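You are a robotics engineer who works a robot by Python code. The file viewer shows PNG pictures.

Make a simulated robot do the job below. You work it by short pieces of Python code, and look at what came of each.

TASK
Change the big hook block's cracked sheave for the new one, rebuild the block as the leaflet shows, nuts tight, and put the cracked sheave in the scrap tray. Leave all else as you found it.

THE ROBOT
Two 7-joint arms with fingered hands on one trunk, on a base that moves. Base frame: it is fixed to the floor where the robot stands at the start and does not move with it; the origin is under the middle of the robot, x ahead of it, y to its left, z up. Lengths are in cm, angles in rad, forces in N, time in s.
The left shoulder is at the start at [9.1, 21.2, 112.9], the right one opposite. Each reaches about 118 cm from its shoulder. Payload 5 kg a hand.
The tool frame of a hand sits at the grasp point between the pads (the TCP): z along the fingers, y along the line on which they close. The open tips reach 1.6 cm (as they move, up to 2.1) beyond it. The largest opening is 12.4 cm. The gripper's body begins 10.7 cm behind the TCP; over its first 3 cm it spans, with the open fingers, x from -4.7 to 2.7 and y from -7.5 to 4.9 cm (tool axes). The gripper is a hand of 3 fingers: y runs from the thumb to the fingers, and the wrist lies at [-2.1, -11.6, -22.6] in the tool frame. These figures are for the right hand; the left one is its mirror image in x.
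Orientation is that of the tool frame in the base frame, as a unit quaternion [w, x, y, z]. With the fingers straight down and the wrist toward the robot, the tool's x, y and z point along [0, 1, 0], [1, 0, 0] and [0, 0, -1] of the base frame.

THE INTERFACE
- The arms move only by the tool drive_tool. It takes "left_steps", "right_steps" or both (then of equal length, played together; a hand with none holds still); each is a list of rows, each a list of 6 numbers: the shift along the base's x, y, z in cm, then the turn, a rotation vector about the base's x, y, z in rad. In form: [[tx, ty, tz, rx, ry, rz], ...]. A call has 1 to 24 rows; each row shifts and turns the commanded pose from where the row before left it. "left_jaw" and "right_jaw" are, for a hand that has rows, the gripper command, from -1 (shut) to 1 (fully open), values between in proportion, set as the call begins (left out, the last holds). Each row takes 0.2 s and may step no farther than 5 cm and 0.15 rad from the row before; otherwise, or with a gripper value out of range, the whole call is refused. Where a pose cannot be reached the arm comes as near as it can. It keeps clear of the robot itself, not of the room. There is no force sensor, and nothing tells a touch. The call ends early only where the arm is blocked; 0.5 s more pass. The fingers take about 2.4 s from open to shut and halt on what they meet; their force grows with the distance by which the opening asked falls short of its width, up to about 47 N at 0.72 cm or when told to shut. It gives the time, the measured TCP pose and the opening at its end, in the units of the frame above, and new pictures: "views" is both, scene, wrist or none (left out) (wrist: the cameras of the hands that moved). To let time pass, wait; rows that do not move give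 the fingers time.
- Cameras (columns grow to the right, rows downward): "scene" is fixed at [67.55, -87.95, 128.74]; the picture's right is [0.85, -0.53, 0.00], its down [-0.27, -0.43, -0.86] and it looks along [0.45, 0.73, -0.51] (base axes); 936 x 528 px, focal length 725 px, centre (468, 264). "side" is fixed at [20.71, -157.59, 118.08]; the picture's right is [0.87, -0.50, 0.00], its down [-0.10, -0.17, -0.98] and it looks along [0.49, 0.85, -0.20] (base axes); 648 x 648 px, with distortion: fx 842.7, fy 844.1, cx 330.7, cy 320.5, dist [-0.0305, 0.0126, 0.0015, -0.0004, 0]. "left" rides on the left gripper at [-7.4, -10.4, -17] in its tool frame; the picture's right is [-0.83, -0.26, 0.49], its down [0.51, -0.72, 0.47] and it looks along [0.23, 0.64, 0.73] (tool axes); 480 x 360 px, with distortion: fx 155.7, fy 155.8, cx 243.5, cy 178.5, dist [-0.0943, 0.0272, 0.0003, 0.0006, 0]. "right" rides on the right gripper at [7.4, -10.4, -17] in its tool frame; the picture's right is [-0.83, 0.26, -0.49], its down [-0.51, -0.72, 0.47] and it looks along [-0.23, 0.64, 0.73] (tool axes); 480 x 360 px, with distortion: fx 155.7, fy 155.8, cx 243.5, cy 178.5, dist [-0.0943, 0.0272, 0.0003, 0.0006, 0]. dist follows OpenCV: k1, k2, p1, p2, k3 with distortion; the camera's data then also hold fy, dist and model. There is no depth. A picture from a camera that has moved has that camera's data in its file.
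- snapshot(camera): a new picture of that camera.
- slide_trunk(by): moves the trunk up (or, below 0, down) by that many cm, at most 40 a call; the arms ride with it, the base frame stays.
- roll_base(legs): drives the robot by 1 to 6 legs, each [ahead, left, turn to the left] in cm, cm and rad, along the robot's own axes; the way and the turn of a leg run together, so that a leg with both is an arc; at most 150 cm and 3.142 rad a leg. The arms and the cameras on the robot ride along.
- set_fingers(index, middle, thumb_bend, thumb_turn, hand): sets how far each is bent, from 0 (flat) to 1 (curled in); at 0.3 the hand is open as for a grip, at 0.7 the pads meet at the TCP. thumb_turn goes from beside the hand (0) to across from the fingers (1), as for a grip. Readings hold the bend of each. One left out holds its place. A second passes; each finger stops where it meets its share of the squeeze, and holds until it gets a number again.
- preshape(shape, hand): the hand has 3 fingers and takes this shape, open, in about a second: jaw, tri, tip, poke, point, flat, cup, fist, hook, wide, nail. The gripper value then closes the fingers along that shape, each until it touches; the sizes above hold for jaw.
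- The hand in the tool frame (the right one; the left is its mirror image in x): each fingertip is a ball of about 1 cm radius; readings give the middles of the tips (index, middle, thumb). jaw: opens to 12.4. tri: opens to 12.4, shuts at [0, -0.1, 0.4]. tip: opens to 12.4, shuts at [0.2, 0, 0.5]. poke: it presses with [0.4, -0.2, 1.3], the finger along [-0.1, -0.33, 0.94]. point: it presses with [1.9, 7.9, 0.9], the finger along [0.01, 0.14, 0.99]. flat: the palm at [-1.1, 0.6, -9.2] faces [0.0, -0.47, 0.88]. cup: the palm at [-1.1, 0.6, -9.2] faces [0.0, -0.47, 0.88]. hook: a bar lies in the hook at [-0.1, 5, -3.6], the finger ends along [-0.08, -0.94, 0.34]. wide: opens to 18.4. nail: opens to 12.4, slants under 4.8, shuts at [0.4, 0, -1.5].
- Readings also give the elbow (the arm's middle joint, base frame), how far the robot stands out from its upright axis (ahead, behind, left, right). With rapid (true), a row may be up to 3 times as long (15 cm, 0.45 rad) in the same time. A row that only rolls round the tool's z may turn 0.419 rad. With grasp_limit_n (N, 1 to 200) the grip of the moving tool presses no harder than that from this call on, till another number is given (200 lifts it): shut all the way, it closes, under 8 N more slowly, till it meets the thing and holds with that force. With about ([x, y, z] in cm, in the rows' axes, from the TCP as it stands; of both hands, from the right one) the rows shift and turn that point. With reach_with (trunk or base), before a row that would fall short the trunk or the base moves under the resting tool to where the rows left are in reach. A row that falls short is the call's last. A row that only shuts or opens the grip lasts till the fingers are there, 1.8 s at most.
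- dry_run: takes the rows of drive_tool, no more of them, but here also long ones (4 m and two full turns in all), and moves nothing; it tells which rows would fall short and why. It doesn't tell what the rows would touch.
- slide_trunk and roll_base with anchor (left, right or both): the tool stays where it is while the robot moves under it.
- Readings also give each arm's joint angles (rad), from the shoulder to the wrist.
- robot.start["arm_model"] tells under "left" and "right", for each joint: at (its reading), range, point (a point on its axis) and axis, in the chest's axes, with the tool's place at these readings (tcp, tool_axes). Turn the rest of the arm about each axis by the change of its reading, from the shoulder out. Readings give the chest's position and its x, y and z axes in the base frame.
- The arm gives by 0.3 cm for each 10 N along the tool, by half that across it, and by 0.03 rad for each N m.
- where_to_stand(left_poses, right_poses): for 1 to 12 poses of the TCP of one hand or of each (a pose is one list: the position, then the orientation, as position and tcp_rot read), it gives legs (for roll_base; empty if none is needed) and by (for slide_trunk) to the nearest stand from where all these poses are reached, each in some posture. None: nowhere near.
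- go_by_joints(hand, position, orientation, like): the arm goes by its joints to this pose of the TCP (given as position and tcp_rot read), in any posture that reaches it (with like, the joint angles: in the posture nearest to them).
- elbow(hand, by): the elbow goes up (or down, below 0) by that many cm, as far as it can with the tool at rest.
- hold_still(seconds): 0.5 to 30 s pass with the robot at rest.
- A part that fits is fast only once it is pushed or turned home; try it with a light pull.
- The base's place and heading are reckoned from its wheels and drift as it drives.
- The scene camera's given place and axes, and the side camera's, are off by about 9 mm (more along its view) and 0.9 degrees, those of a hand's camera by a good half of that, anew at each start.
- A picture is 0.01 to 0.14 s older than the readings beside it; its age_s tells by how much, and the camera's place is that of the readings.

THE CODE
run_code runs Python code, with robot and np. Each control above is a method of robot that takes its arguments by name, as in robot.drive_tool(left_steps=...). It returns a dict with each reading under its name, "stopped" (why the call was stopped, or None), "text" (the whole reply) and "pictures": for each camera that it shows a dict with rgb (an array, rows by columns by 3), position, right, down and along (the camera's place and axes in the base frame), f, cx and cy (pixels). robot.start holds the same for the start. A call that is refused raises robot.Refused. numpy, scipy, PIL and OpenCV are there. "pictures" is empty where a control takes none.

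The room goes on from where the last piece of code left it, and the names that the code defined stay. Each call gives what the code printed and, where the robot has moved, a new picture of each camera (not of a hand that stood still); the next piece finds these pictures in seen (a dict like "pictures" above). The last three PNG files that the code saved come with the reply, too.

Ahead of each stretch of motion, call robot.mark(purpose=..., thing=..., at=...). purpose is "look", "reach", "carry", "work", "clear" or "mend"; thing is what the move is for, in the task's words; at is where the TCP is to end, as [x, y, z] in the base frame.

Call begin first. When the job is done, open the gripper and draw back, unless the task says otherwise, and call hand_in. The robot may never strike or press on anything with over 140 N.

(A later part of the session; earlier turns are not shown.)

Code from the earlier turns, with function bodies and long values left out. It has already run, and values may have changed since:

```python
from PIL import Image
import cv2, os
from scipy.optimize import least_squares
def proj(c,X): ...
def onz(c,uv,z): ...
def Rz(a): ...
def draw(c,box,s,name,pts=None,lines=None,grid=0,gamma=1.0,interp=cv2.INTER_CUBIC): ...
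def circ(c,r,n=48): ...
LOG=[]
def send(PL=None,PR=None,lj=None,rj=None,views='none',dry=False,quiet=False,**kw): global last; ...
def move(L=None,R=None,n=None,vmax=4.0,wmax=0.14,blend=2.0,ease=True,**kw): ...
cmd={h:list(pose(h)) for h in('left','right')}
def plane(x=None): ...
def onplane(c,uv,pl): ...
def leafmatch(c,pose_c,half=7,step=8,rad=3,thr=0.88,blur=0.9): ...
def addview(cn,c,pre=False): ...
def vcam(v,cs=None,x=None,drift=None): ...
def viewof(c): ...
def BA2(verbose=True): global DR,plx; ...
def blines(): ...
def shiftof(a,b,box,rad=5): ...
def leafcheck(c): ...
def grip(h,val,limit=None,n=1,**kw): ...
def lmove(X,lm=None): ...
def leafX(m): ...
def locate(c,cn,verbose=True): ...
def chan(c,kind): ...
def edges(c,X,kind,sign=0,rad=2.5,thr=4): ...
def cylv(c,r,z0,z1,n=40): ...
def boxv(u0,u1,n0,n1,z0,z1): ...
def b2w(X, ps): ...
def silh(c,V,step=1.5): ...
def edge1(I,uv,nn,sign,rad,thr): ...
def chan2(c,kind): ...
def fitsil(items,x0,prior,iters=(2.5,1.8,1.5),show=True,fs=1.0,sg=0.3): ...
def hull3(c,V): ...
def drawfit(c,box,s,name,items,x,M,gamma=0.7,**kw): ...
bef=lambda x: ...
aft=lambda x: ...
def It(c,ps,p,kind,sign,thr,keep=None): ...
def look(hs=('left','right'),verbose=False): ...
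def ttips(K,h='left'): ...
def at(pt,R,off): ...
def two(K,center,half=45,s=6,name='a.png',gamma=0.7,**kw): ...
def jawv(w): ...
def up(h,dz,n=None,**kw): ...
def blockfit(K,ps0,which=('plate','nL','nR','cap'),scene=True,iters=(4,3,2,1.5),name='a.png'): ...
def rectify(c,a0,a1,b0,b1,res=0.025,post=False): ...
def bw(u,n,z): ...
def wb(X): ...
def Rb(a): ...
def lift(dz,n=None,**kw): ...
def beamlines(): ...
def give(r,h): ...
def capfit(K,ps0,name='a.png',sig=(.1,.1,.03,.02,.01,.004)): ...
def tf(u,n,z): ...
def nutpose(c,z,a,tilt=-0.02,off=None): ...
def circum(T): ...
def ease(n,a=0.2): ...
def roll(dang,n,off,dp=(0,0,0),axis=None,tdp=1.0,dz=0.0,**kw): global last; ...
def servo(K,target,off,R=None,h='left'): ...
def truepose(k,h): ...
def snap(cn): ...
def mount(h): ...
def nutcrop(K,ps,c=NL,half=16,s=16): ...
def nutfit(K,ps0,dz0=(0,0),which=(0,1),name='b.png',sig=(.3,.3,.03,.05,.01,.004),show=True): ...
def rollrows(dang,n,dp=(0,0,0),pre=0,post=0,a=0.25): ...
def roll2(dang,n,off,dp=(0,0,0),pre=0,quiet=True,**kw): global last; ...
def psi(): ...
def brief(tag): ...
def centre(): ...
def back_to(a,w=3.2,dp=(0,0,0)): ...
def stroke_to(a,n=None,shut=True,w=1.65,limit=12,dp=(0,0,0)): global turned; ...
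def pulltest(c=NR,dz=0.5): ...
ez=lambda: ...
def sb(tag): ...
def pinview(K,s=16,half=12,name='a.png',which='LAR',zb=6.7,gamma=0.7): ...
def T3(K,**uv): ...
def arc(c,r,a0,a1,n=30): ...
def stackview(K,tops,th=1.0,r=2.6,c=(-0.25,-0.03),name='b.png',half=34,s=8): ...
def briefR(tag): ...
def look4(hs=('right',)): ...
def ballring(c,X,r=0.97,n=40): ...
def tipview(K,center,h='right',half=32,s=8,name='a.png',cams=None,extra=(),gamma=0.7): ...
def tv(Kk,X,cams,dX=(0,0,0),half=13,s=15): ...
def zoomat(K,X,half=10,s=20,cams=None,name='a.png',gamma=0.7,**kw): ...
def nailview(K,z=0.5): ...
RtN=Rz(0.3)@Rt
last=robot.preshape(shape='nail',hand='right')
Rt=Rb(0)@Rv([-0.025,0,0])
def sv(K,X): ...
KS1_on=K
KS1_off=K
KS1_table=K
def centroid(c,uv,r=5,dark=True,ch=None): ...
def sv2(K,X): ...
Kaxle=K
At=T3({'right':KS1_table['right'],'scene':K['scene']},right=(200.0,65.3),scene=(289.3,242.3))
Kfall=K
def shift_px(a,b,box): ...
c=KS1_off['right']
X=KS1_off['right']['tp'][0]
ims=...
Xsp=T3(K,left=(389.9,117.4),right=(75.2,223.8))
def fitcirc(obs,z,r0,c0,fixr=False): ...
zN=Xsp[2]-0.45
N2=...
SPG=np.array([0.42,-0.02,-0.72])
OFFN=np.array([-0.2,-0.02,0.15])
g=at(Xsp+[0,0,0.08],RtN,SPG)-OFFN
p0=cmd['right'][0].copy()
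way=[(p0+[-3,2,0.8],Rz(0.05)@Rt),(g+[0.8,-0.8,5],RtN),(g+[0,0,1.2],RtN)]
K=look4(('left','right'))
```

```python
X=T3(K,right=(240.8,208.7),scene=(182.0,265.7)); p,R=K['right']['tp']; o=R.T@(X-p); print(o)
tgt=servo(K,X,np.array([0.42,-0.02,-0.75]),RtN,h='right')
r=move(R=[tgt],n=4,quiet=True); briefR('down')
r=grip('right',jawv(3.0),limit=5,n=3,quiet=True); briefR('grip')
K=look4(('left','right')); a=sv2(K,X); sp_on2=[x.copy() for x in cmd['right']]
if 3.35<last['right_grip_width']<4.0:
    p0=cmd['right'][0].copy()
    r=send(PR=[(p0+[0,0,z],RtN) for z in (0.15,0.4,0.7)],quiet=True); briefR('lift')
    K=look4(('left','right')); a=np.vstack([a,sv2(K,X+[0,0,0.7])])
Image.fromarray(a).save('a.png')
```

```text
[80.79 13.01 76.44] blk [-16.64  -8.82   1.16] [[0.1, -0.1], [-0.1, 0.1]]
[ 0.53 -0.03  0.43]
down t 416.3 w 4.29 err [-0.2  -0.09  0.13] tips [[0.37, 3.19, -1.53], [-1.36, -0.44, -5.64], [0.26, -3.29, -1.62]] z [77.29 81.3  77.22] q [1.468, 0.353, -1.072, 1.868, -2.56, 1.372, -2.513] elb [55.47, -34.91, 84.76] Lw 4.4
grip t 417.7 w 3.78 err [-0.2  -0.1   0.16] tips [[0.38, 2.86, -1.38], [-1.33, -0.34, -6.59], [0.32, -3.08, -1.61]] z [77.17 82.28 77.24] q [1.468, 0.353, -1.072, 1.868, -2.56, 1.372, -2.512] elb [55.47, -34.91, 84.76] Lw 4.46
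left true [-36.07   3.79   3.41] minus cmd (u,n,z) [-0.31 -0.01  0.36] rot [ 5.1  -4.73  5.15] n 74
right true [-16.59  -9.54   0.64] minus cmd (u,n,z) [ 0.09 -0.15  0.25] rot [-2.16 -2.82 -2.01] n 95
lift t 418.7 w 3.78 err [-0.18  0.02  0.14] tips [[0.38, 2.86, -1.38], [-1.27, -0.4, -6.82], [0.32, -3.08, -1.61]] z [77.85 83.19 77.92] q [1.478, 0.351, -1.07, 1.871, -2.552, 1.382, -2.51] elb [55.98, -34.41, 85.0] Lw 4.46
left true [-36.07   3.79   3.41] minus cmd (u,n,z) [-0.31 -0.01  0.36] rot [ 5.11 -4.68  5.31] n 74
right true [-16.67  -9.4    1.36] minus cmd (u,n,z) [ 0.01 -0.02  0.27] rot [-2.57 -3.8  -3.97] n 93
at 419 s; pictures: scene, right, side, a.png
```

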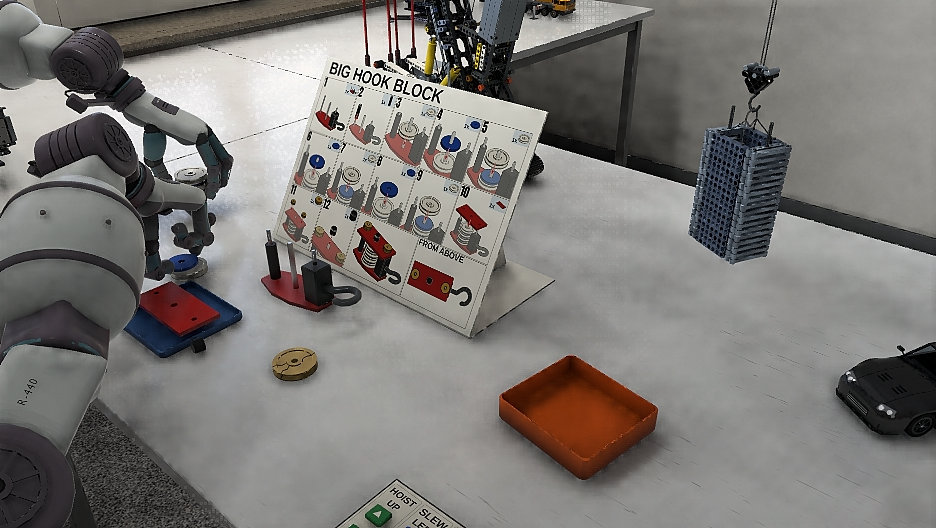

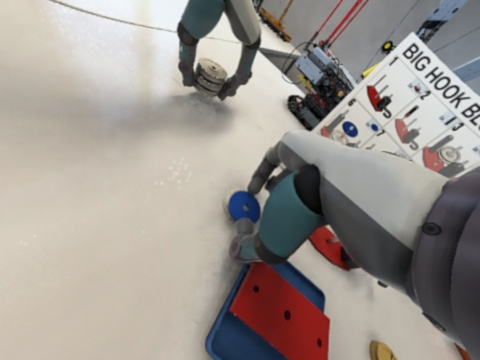

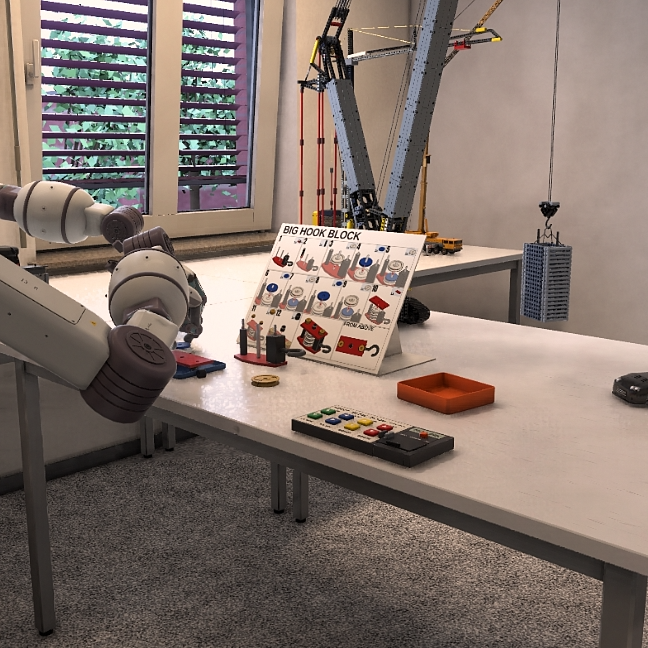

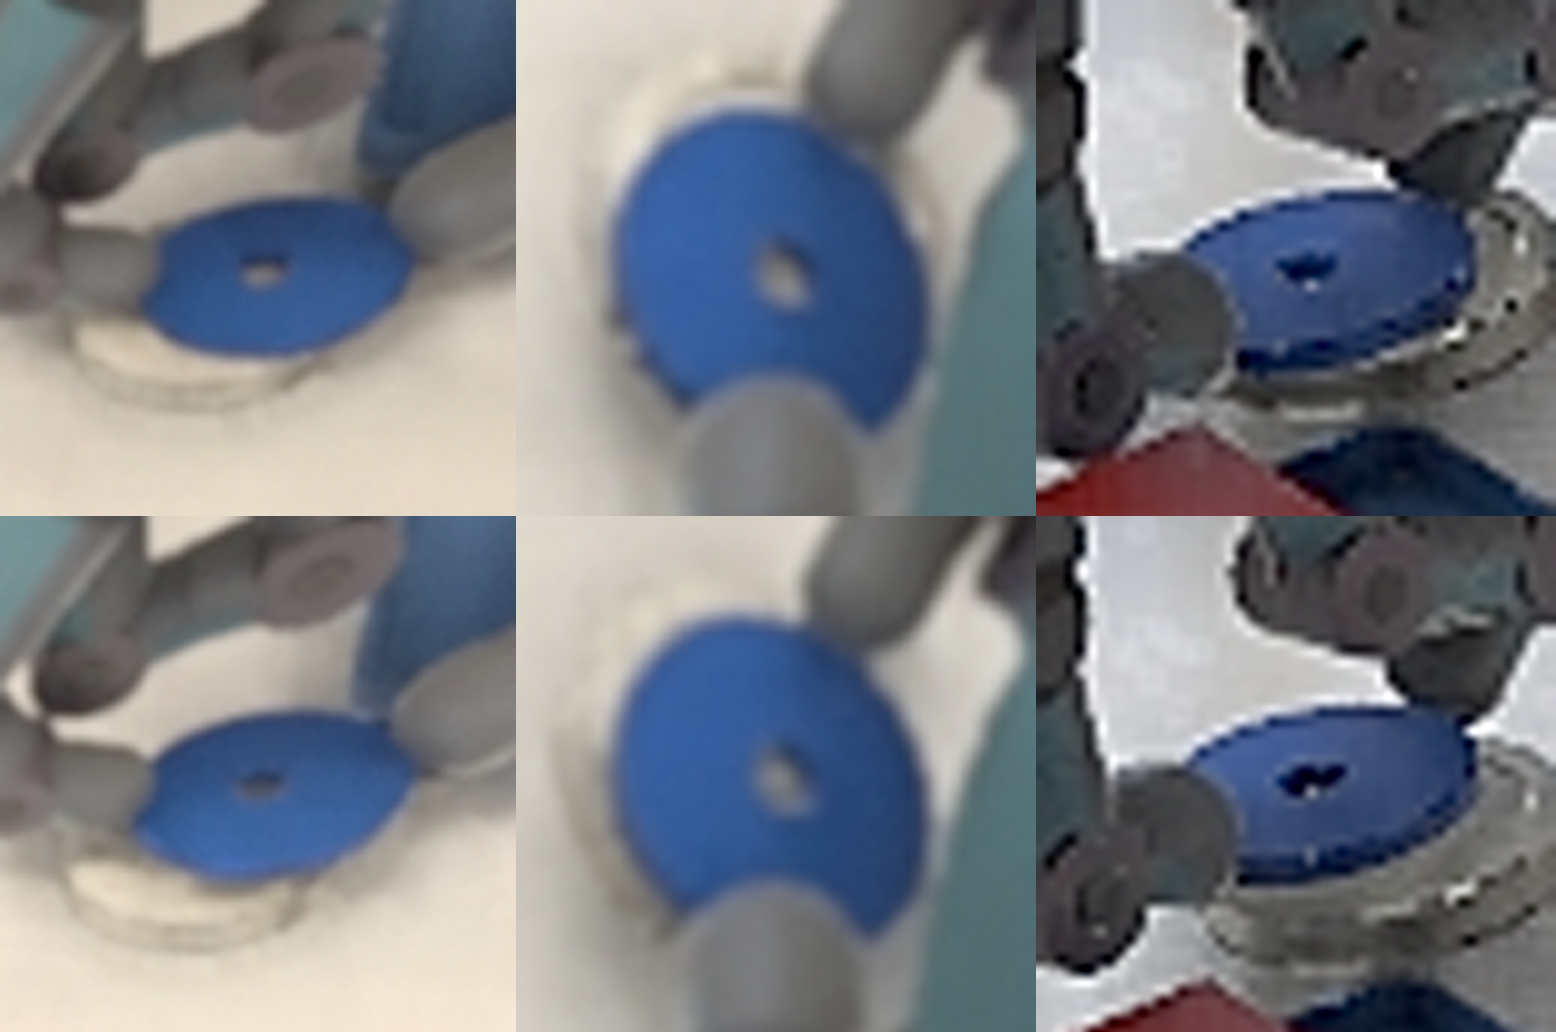

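```python
p0=cmd['right'][0].copy(); print(sp_on2[0])
sp_tab=np.r_[sp_on2[0][:2]+[-3.2,6.2],74.68]
robot.mark(purpose='mend',thing='blue spacer',at=[float(v) for v in sp_tab])
r=move(R=[(np.r_[p0[:2]+[-2.8,5.4],p0[2]+0.1],RtN),(sp_tab+[0,0,0.7],RtN),(sp_tab,RtN)],n=8,blend=0.6,quiet=True); briefR('down')
K=look4(('left','right')); Xt=np.array([77.6,19.2,75.45])
Image.fromarray(sv2(K,Xt)).save('a.png')
zoomat(K,[Xt],half=10,s=22,cams=('left','right','scene'),name='b.png',gamma=0.8)
```

```text
[81.18 12.84 75.55]
down t 420.6 w 3.74 err [-0.27  0.14  0.15] tips [[0.38, 2.86, -1.38], [-1.27, -0.4, -6.82], [0.32, -3.08, -1.61]] z [76.28 81.63 76.36] q [1.464, 0.25, -1.133, 1.854, -2.641, 1.415, -2.433] elb [56.22, -29.82, 83.59] Lw 4.46
left true [-36.05   3.79   3.42] minus cmd (u,n,z) [-0.29 -0.01  0.37] rot [ 5.23 -4.62  5.13] n 74
right true [-23.58 -10.65  -0.24] minus cmd (u,n,z) [-0.02 -0.08  0.23] rot [-3.05 -3.57 -3.77] n 56
at 421 s; pictures: scene, right, side, a.png, b.png
```

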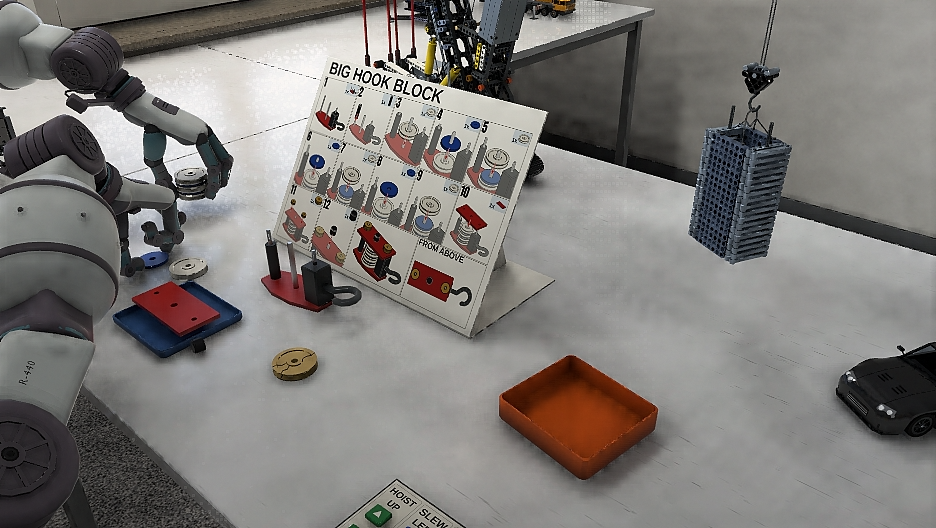

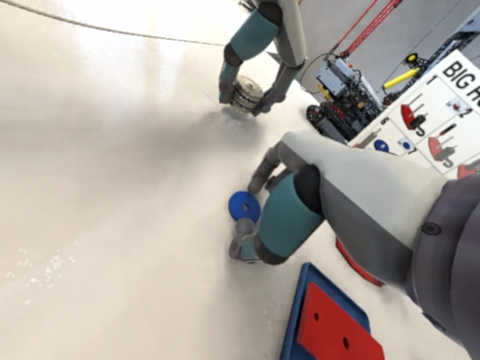

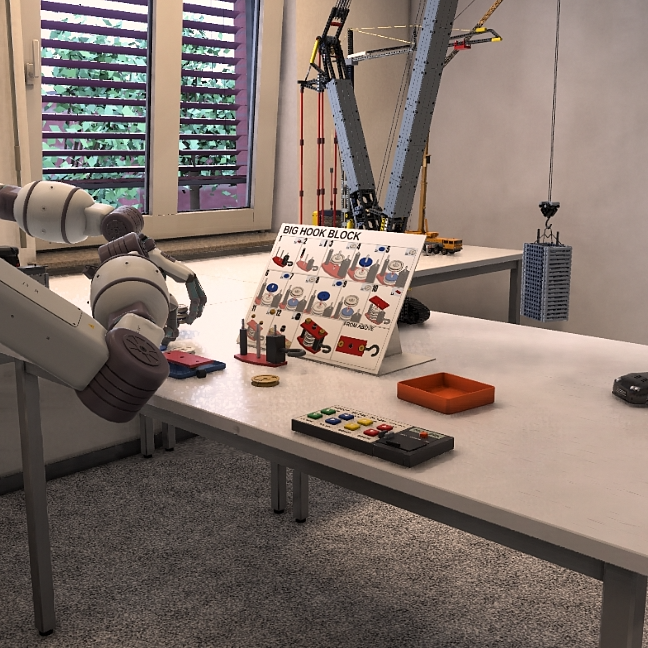

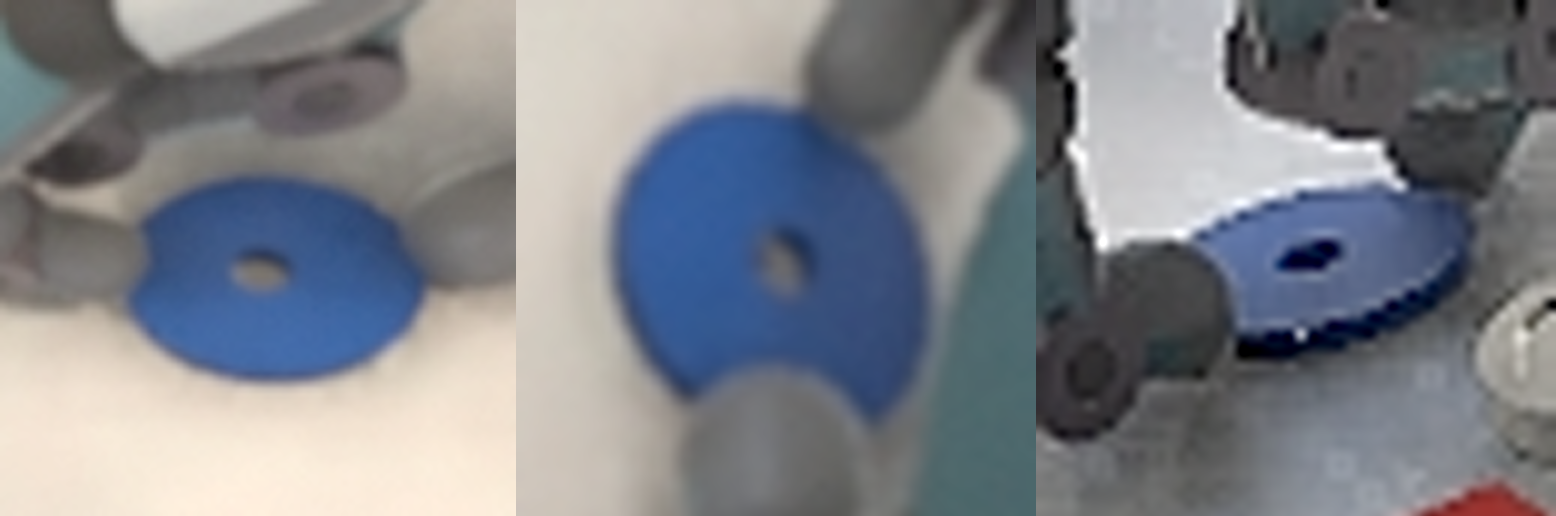

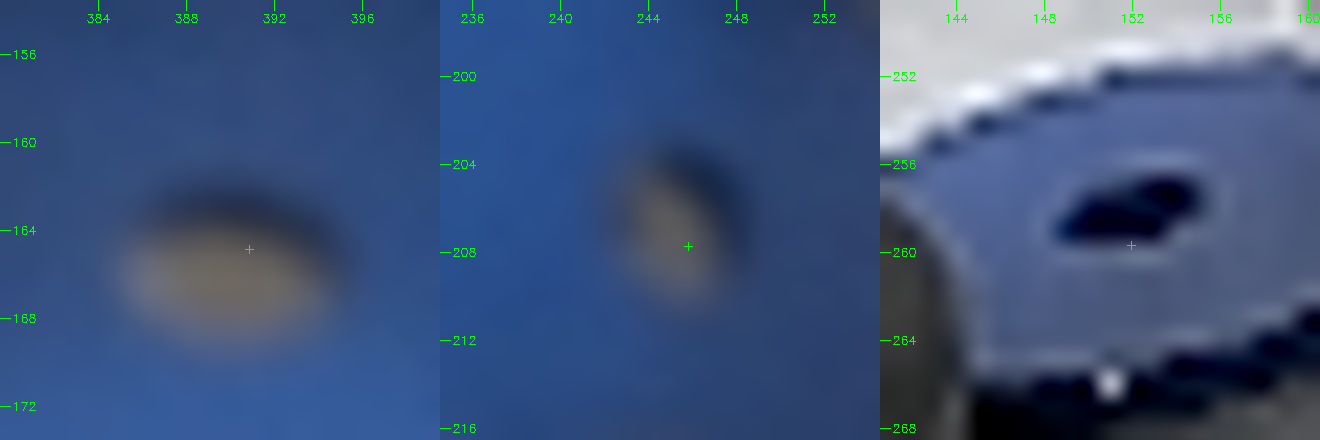

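```python
r=up('right',-0.08,n=1,quiet=True); briefR('touch')
sp_tab_cmd=[x.copy() for x in cmd['right']]
Ksp_tab=look4(('left','right'))
robot.mark(purpose='clear',thing='blue spacer',at=[float(v) for v in cmd['right'][0]+[0,0,2]])
p0=cmd['right'][0].copy()
r=send(PR=[(p0+[0,0,z],RtN) for z in (0.03,0.08,0.3,0.9,1.8)],rj=jawv(4.9),quiet=True)
g=at(N2+[0,0,0.12],RtN,np.array([0.42,-0.05,-0.85]))-OFFN
robot.mark(purpose='mend',thing='new sheave',at=[float(v) for v in g])
r=move(R=[(np.r_[g[:2]*0.7+p0[:2]*0.3,77.1],RtN),(g+[0,0,1.4],RtN)],n=7,blend=1.0,quiet=True); briefR('hover')
K=look4(('left','right'))
zoomat(K,[N2+[0,0,0.1]],half=10,s=22,cams=('left','right','scene'),name='b.png',gamma=1.0)
Image.fromarray(sv2(K,N2)).save('a.png')
```

```text
touch t 421.0 w 3.74 err [-0.21  0.04  0.03] tips [[0.38, 2.86, -1.38], [-1.27, -0.4, -6.82], [0.32, -3.08, -1.61]] z [76.08 81.43 76.16] q [1.464, 0.25, -1.134, 1.852, -2.641, 1.414, -2.433] elb [56.34, -29.83, 83.27] Lw 4.46
left true [-36.07   3.79   3.41] minus cmd (u,n,z) [-0.31 -0.    0.36] rot [ 5.11 -4.79  5.27] n 74
right true [-23.55 -10.58  -0.4 ] minus cmd (u,n,z) [ 0.   -0.01  0.15] rot [-3.4  -4.82 -3.45] n 57
hover t 425.1 w 4.95 err [-0.13 -0.1  -0.07] tips [[0.24, 3.48, -1.3], [-1.32, -0.5, -5.71], [0.35, -3.52, -1.47]] z [77.7  82.   77.69] q [1.489, 0.337, -1.066, 1.841, -2.546, 1.375, -2.522] elb [56.02, -34.08, 85.15] Lw 4.46
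left true [-36.08   3.8    3.4 ] minus cmd (u,n,z) [-0.33  0.    0.35] rot [ 4.97 -4.76  5.43] n 74
right true [-16.79  -8.33   1.39] minus cmd (u,n,z) [ 0.05 -0.04  0.15] rot [-2.37 -3.62 -2.56] n 90
at 425 s; pictures: scene, right, side, b.png, a.png
```

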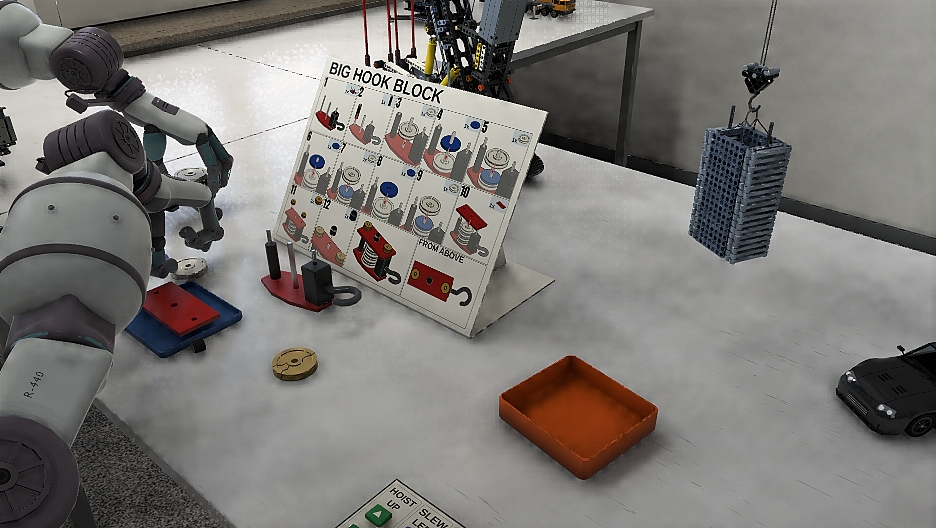

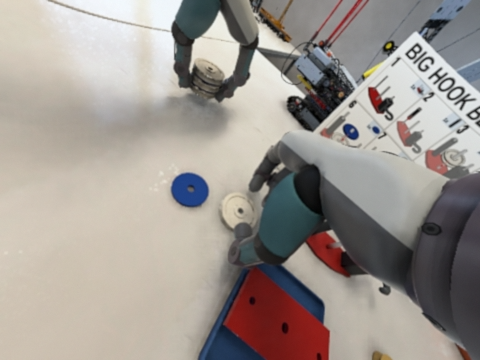

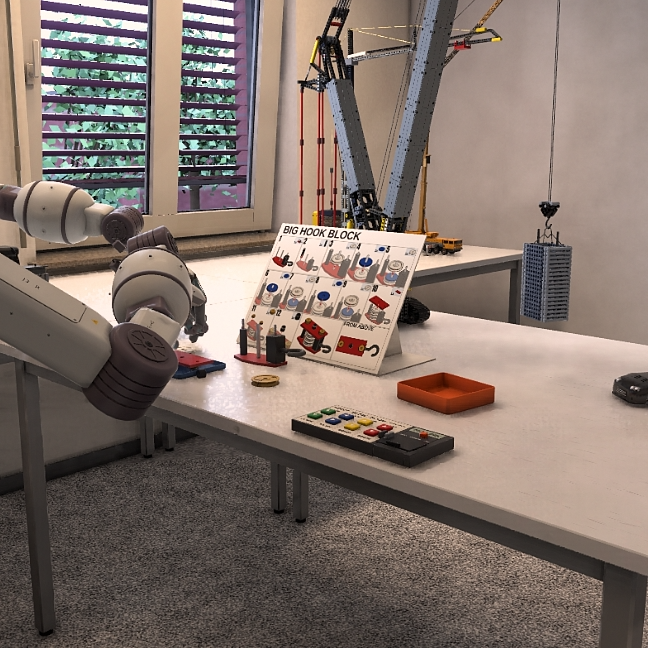

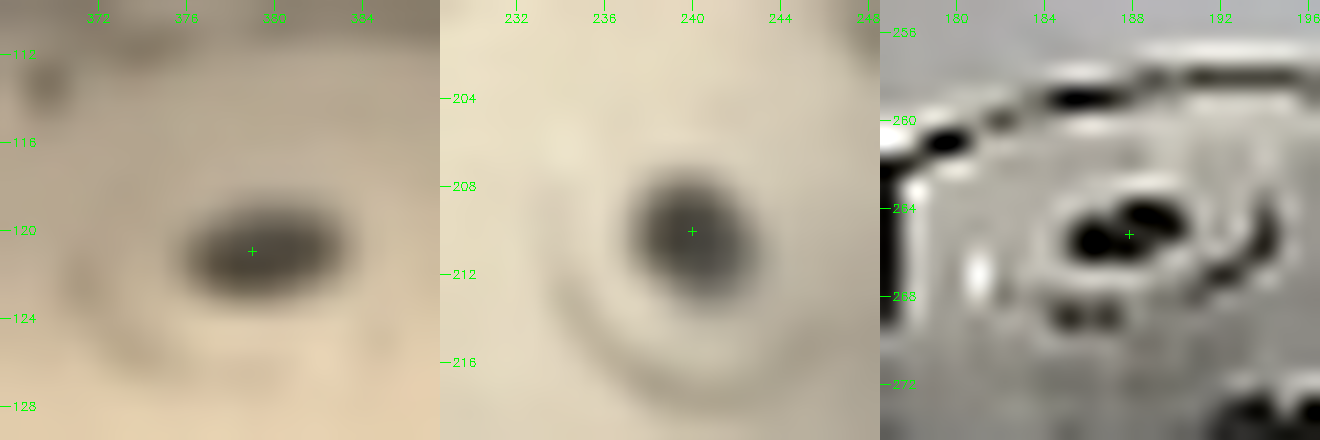

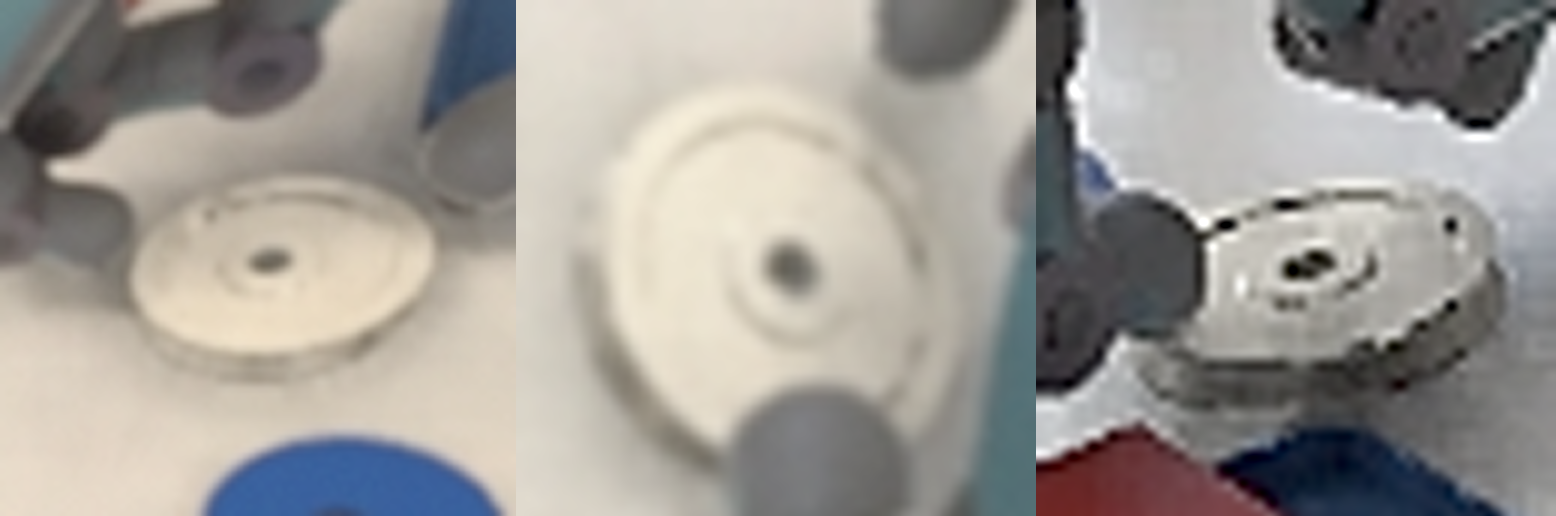

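```python
X=T3(K,right=(240.1,210.4),scene=(187.7,265.1)); p,R=K['right']['tp']; o=R.T@(X-p); print(o)
tgt=servo(K,X,np.array([0.42,-0.05,-0.86]),RtN,h='right')
r=move(R=[tgt],n=4,quiet=True); briefR('down')
r=grip('right',jawv(3.5),limit=7,n=3,quiet=True); briefR('grip')
K=look4(('left','right')); a=sv2(K,X); N_on=[x.copy() for x in cmd['right']]; KN_on=K
p,R=K['right']['tp']; print('top in tool',R.T@(X-p))
if 3.8<last['right_grip_width']<4.8:
    robot.mark(purpose='carry',thing='new sheave',at=[93.5,-0.7,75.9])
    p0=cmd['right'][0].copy()
    r=send(PR=[(p0+[0,0,z],RtN) for z in (0.1,0.25,0.45,0.7,0.9,1.0)],quiet=True); briefR('lift')
    K=look4(('left','right')); a=np.vstack([a,sv2(K,X+[0,0,1.0])]); KN_up=K
    print(shift_px(KN_on['right'],K['right'],(239,199,253,213)))
Image.fromarray(a).save('a.png')
zoomat(K,[X+[0,0,1.0]],half=10,s=22,cams=('left','right','scene'),name='b.png',gamma=1.0)
```

```text
[81.66 13.56 76.  ] blk [-16.92  -7.83   0.73] [[0.0, -0.0], [-0.0, 0.0]]
[ 0.51 -0.26  0.53]
down t 426.2 w 4.95 err [-0.24 -0.07 -0.03] tips [[0.24, 3.48, -1.3], [-1.32, -0.5, -5.71], [0.35, -3.52, -1.47]] z [76.35 80.65 76.34] q [1.475, 0.34, -1.079, 1.838, -2.56, 1.356, -2.517] elb [55.59, -34.06, 84.56] Lw 4.46
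grip t 427.7 w 4.33 err [-0.27  0.    0.16] tips [[0.41, 3.25, -1.35], [-1.28, -0.44, -6.68], [0.29, -3.28, -1.56]] z [76.58 81.81 76.63] q [1.475, 0.342, -1.079, 1.84, -2.56, 1.356, -2.517] elb [55.61, -34.4, 84.63] Lw 4.46
left true [-36.07   3.79   3.42] minus cmd (u,n,z) [-0.31 -0.01  0.37] rot [ 5.2  -4.9   5.36] n 74
right true [-16.84  -8.58   0.08] minus cmd (u,n,z) [ 0.05 -0.1   0.24] rot [-2.33 -4.03 -2.67] n 102
top in tool [ 0.4   0.   -0.77]
lift t 429.2 w 4.33 err [-0.32 -0.1   0.02] tips [[0.41, 3.25, -1.35], [-1.32, -0.28, -7.07], [0.29, -3.28, -1.56]] z [77.44 83.07 77.49] q [1.485, 0.342, -1.073, 1.848, -2.55, 1.37, -2.515] elb [56.27, -34.33, 85.2] Lw 4.39
left true [-36.07   3.8    3.41] minus cmd (u,n,z) [-0.31 -0.    0.36] rot [ 5.09 -4.66  5.38] n 74
right true [-16.8   -8.66   1.02] minus cmd (u,n,z) [ 0.09 -0.18  0.18] rot [-2.58 -3.27 -2.94] n 89
(array([-0.25,  0.12]), 0.99)
at 429 s; pictures: scene, right, side, a.png, b.png
```

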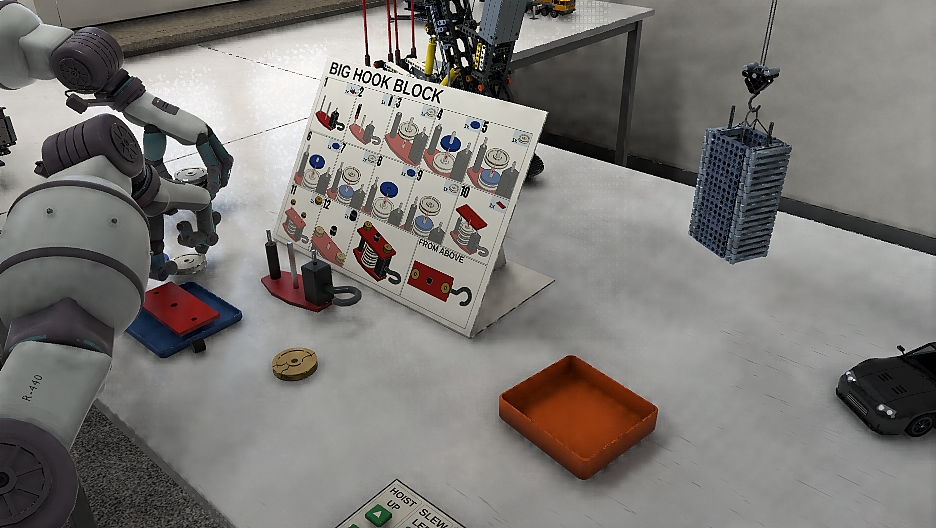

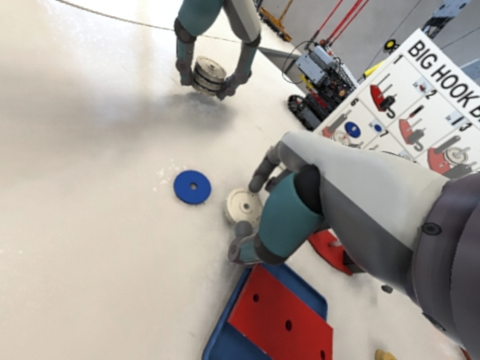

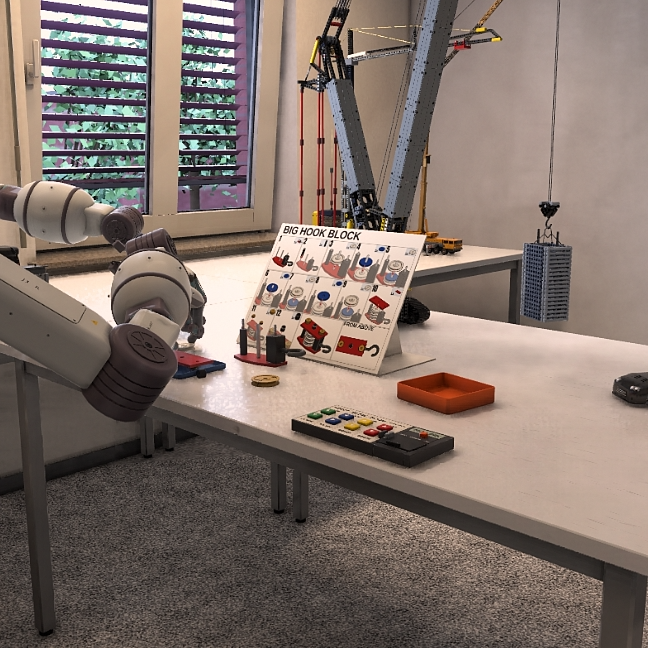

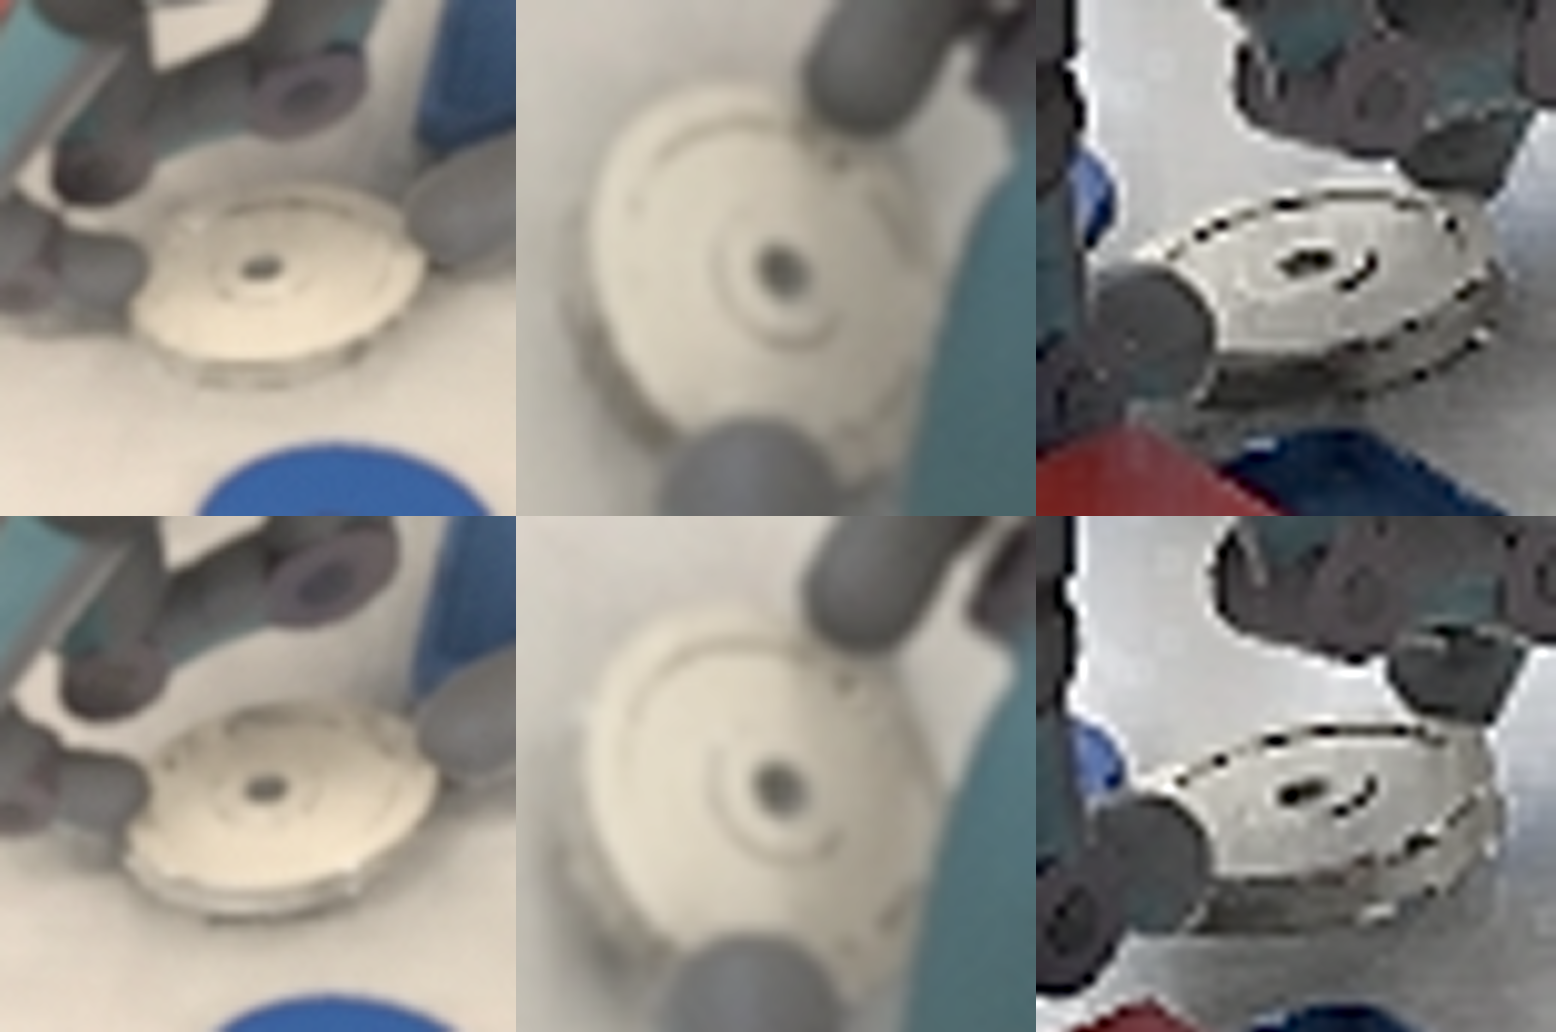

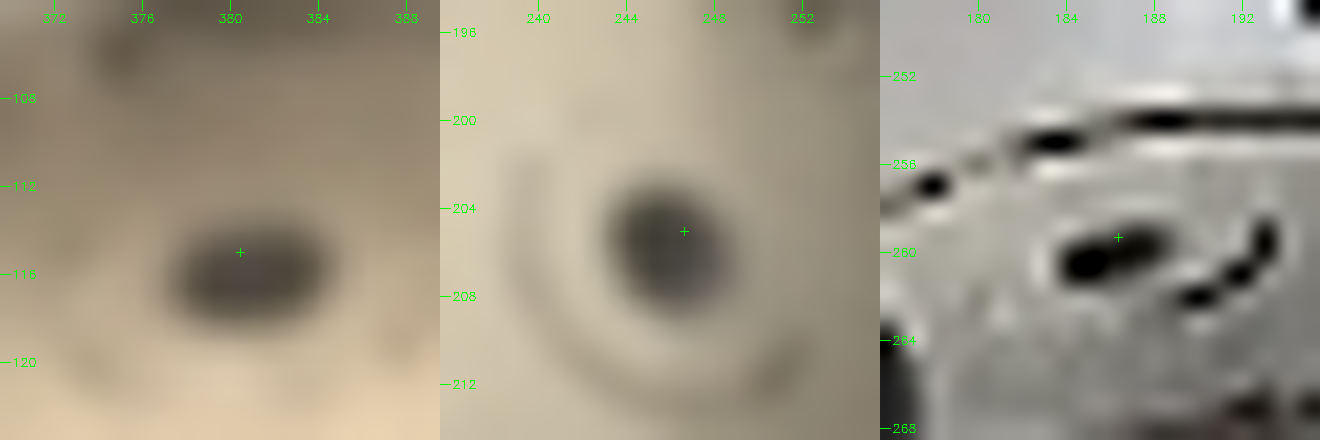

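```python
last=robot.hold_still(seconds=2.5); briefR('hold')
K=look4(('left','right'))
print(shift_px(KN_up['right'],K['right'],(239,199,253,213)),shift_px(KN_up['left'],K['left'],(372,108,390,124)))
Image.fromarray(np.vstack([sv2(KN_up,X+[0,0,1.0]),sv2(K,X+[0,0,1.0])])).save('a.png')
Image.fromarray(np.hstack([two({'side':k['side']},X,half=22,s=12,gamma=0.8,name=None) for k in (KN_on,KN_up,K)])).save('b.png')
```

```text
hold t 431.7 w 4.33 err [-0.33 -0.09  0.01] tips [[0.41, 3.25, -1.35], [-1.32, -0.28, -7.07], [0.29, -3.28, -1.56]] z [77.43 83.06 77.48] q [1.485, 0.342, -1.075, 1.848, -2.55, 1.37, -2.515] elb [56.27, -34.33, 85.2] Lw 4.39
left true [-36.07   3.8    3.41] minus cmd (u,n,z) [-0.31 -0.    0.36] rot [ 5.17 -4.78  5.44] n 74
right true [-16.8   -8.66   1.02] minus cmd (u,n,z) [ 0.09 -0.19  0.18] rot [-2.73 -2.89 -2.82] n 89
(array([0., 0.]), 1.0) (array([0., 0.]), 1.0)
at 432 s; pictures: scene, side, a.png, b.png
```

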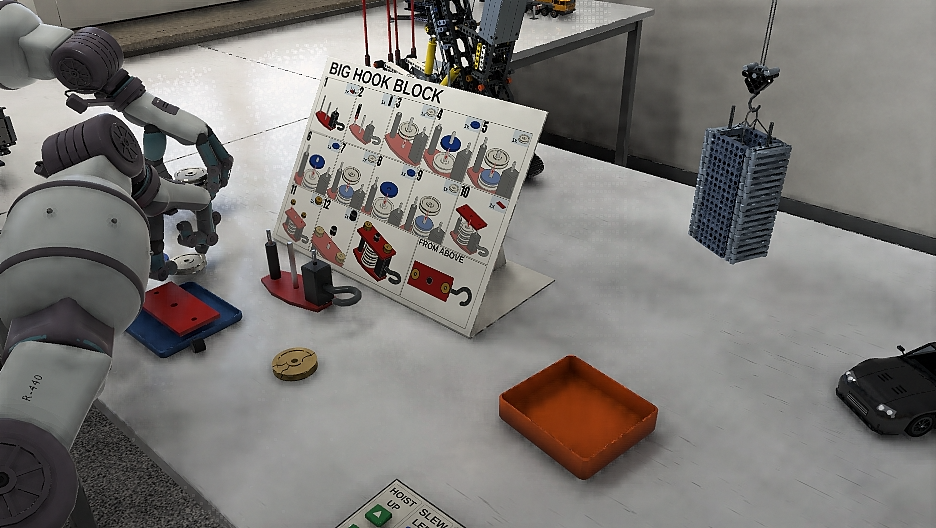

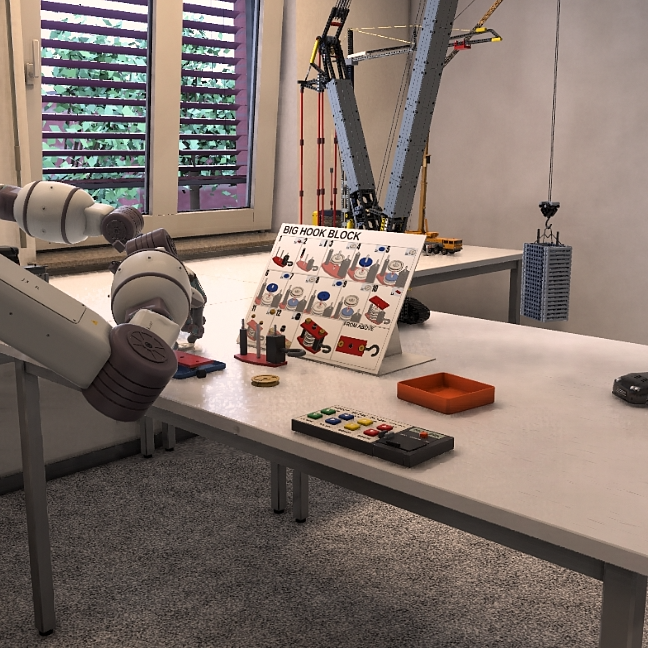

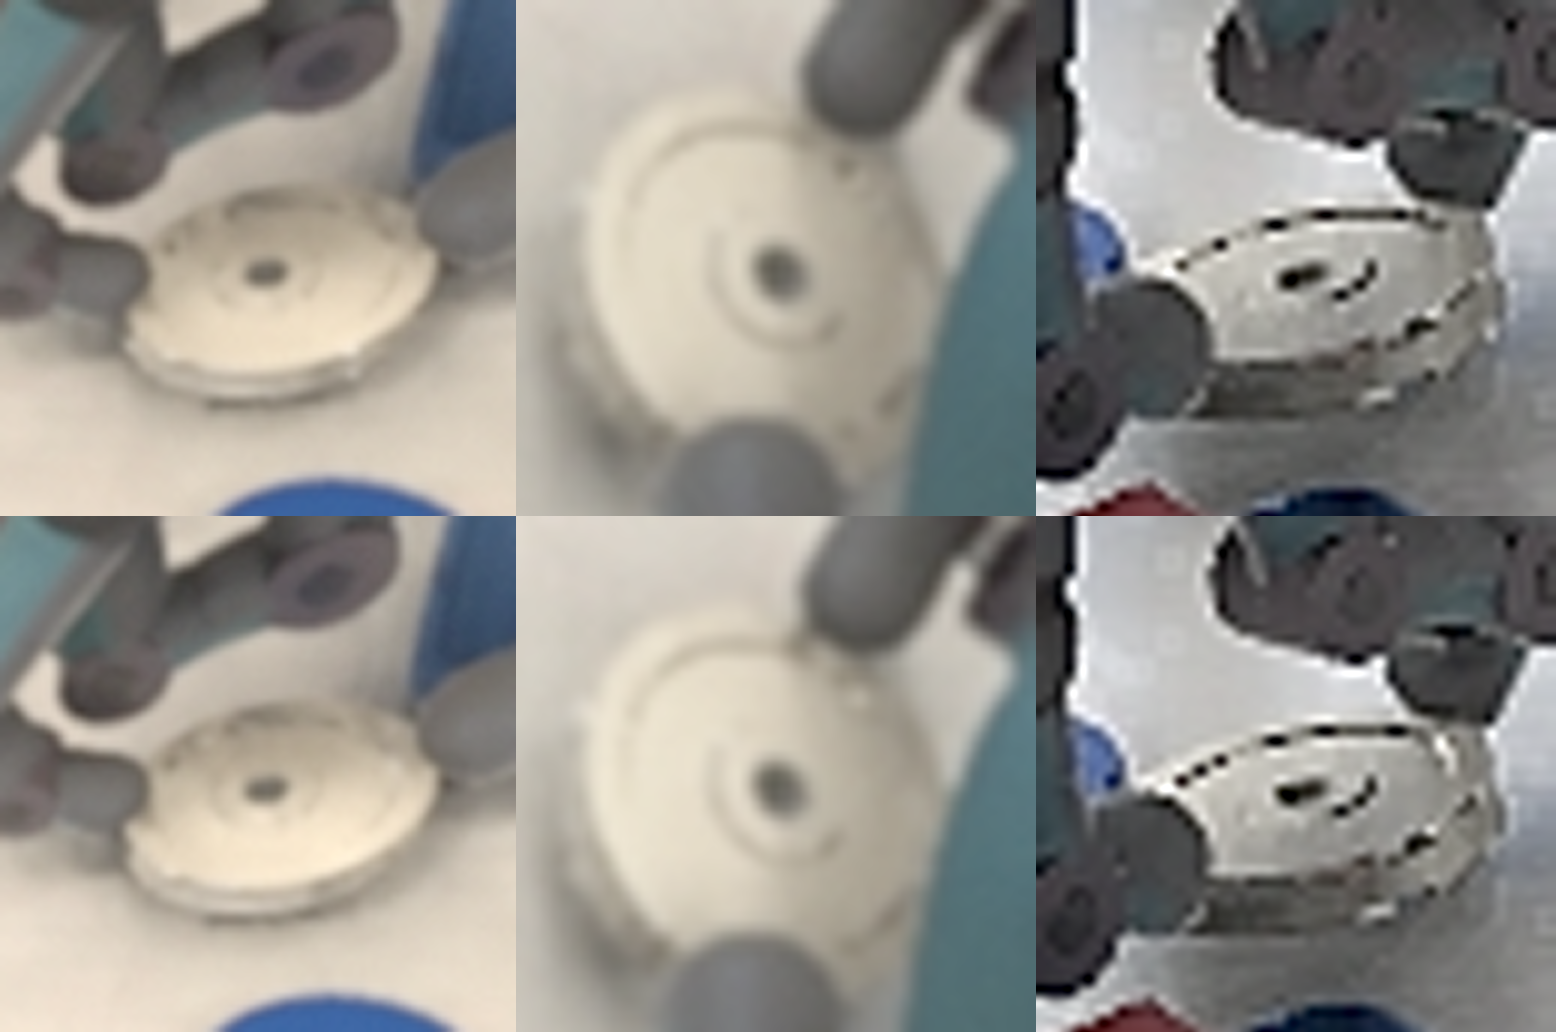

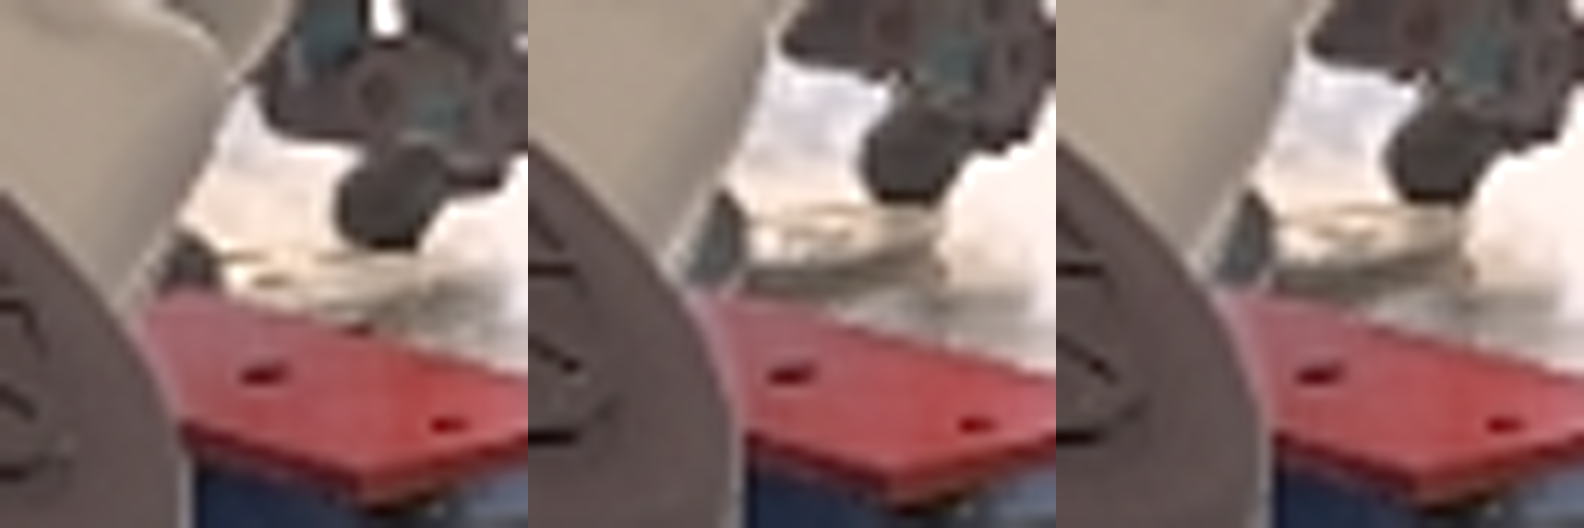

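```python
NG=np.array([0.42,0.0,-0.71])
OFFA=Kfall['right']['tp'][0]-[c for r_,c in LOG if abs(r_['t']-412.4)<0.06][-1]['right'][0]; print(OFFA)
tgt=(at(np.r_[At[:2],84.3],Rt,NG)-OFFA,Rt)
p0=cmd['right'][0].copy()
way=[(p0+[0.5,-0.8,3.5],RtN),(np.r_[0.35*p0[:2]+0.65*tgt[0][:2]+[-1.5,-1.5],84.9],Rz(0.08)@Rt),(tgt[0]+[-0.6,-0.1,1.2],Rt),tgt]
r=move(R=way,n=22,blend=2.0,quiet=True); briefR('hover')
K=look4(('left','right'))
two({k:K[k] for k in('right','scene','side')},At+[0,0,0.8],half=26,s=10,gamma=0.8,grid=10,name='a.png')
zoomat(K,[np.r_[At[:2],84.3],At],half=10,s=20,cams=('right','scene','side','left'),name='b.png',gamma=1.0)
```

```text
[ 0.01 -0.07  0.15]
hover t 436.5 w 4.33 err [-0.18 -0.03  0.1 ] tips [[0.41, 3.25, -1.35], [-1.32, -0.28, -7.07], [0.29, -3.28, -1.56]] z [84.97 90.59 85.02] q [1.581, 0.449, -0.92, 1.728, -2.491, 1.442, -2.478] elb [57.2, -39.38, 90.43] Lw 4.45
left true [-36.07   3.8    3.39] minus cmd (u,n,z) [-0.31 -0.    0.34] rot [ 4.95 -4.91  5.56] n 69
right true [-0.25 -1.76  8.45] minus cmd (u,n,z) [-0.03 -0.01  0.16] rot [ 0.52 -1.38 -2.77] n 184
at 437 s; pictures: scene, right, side, a.png, b.png
```

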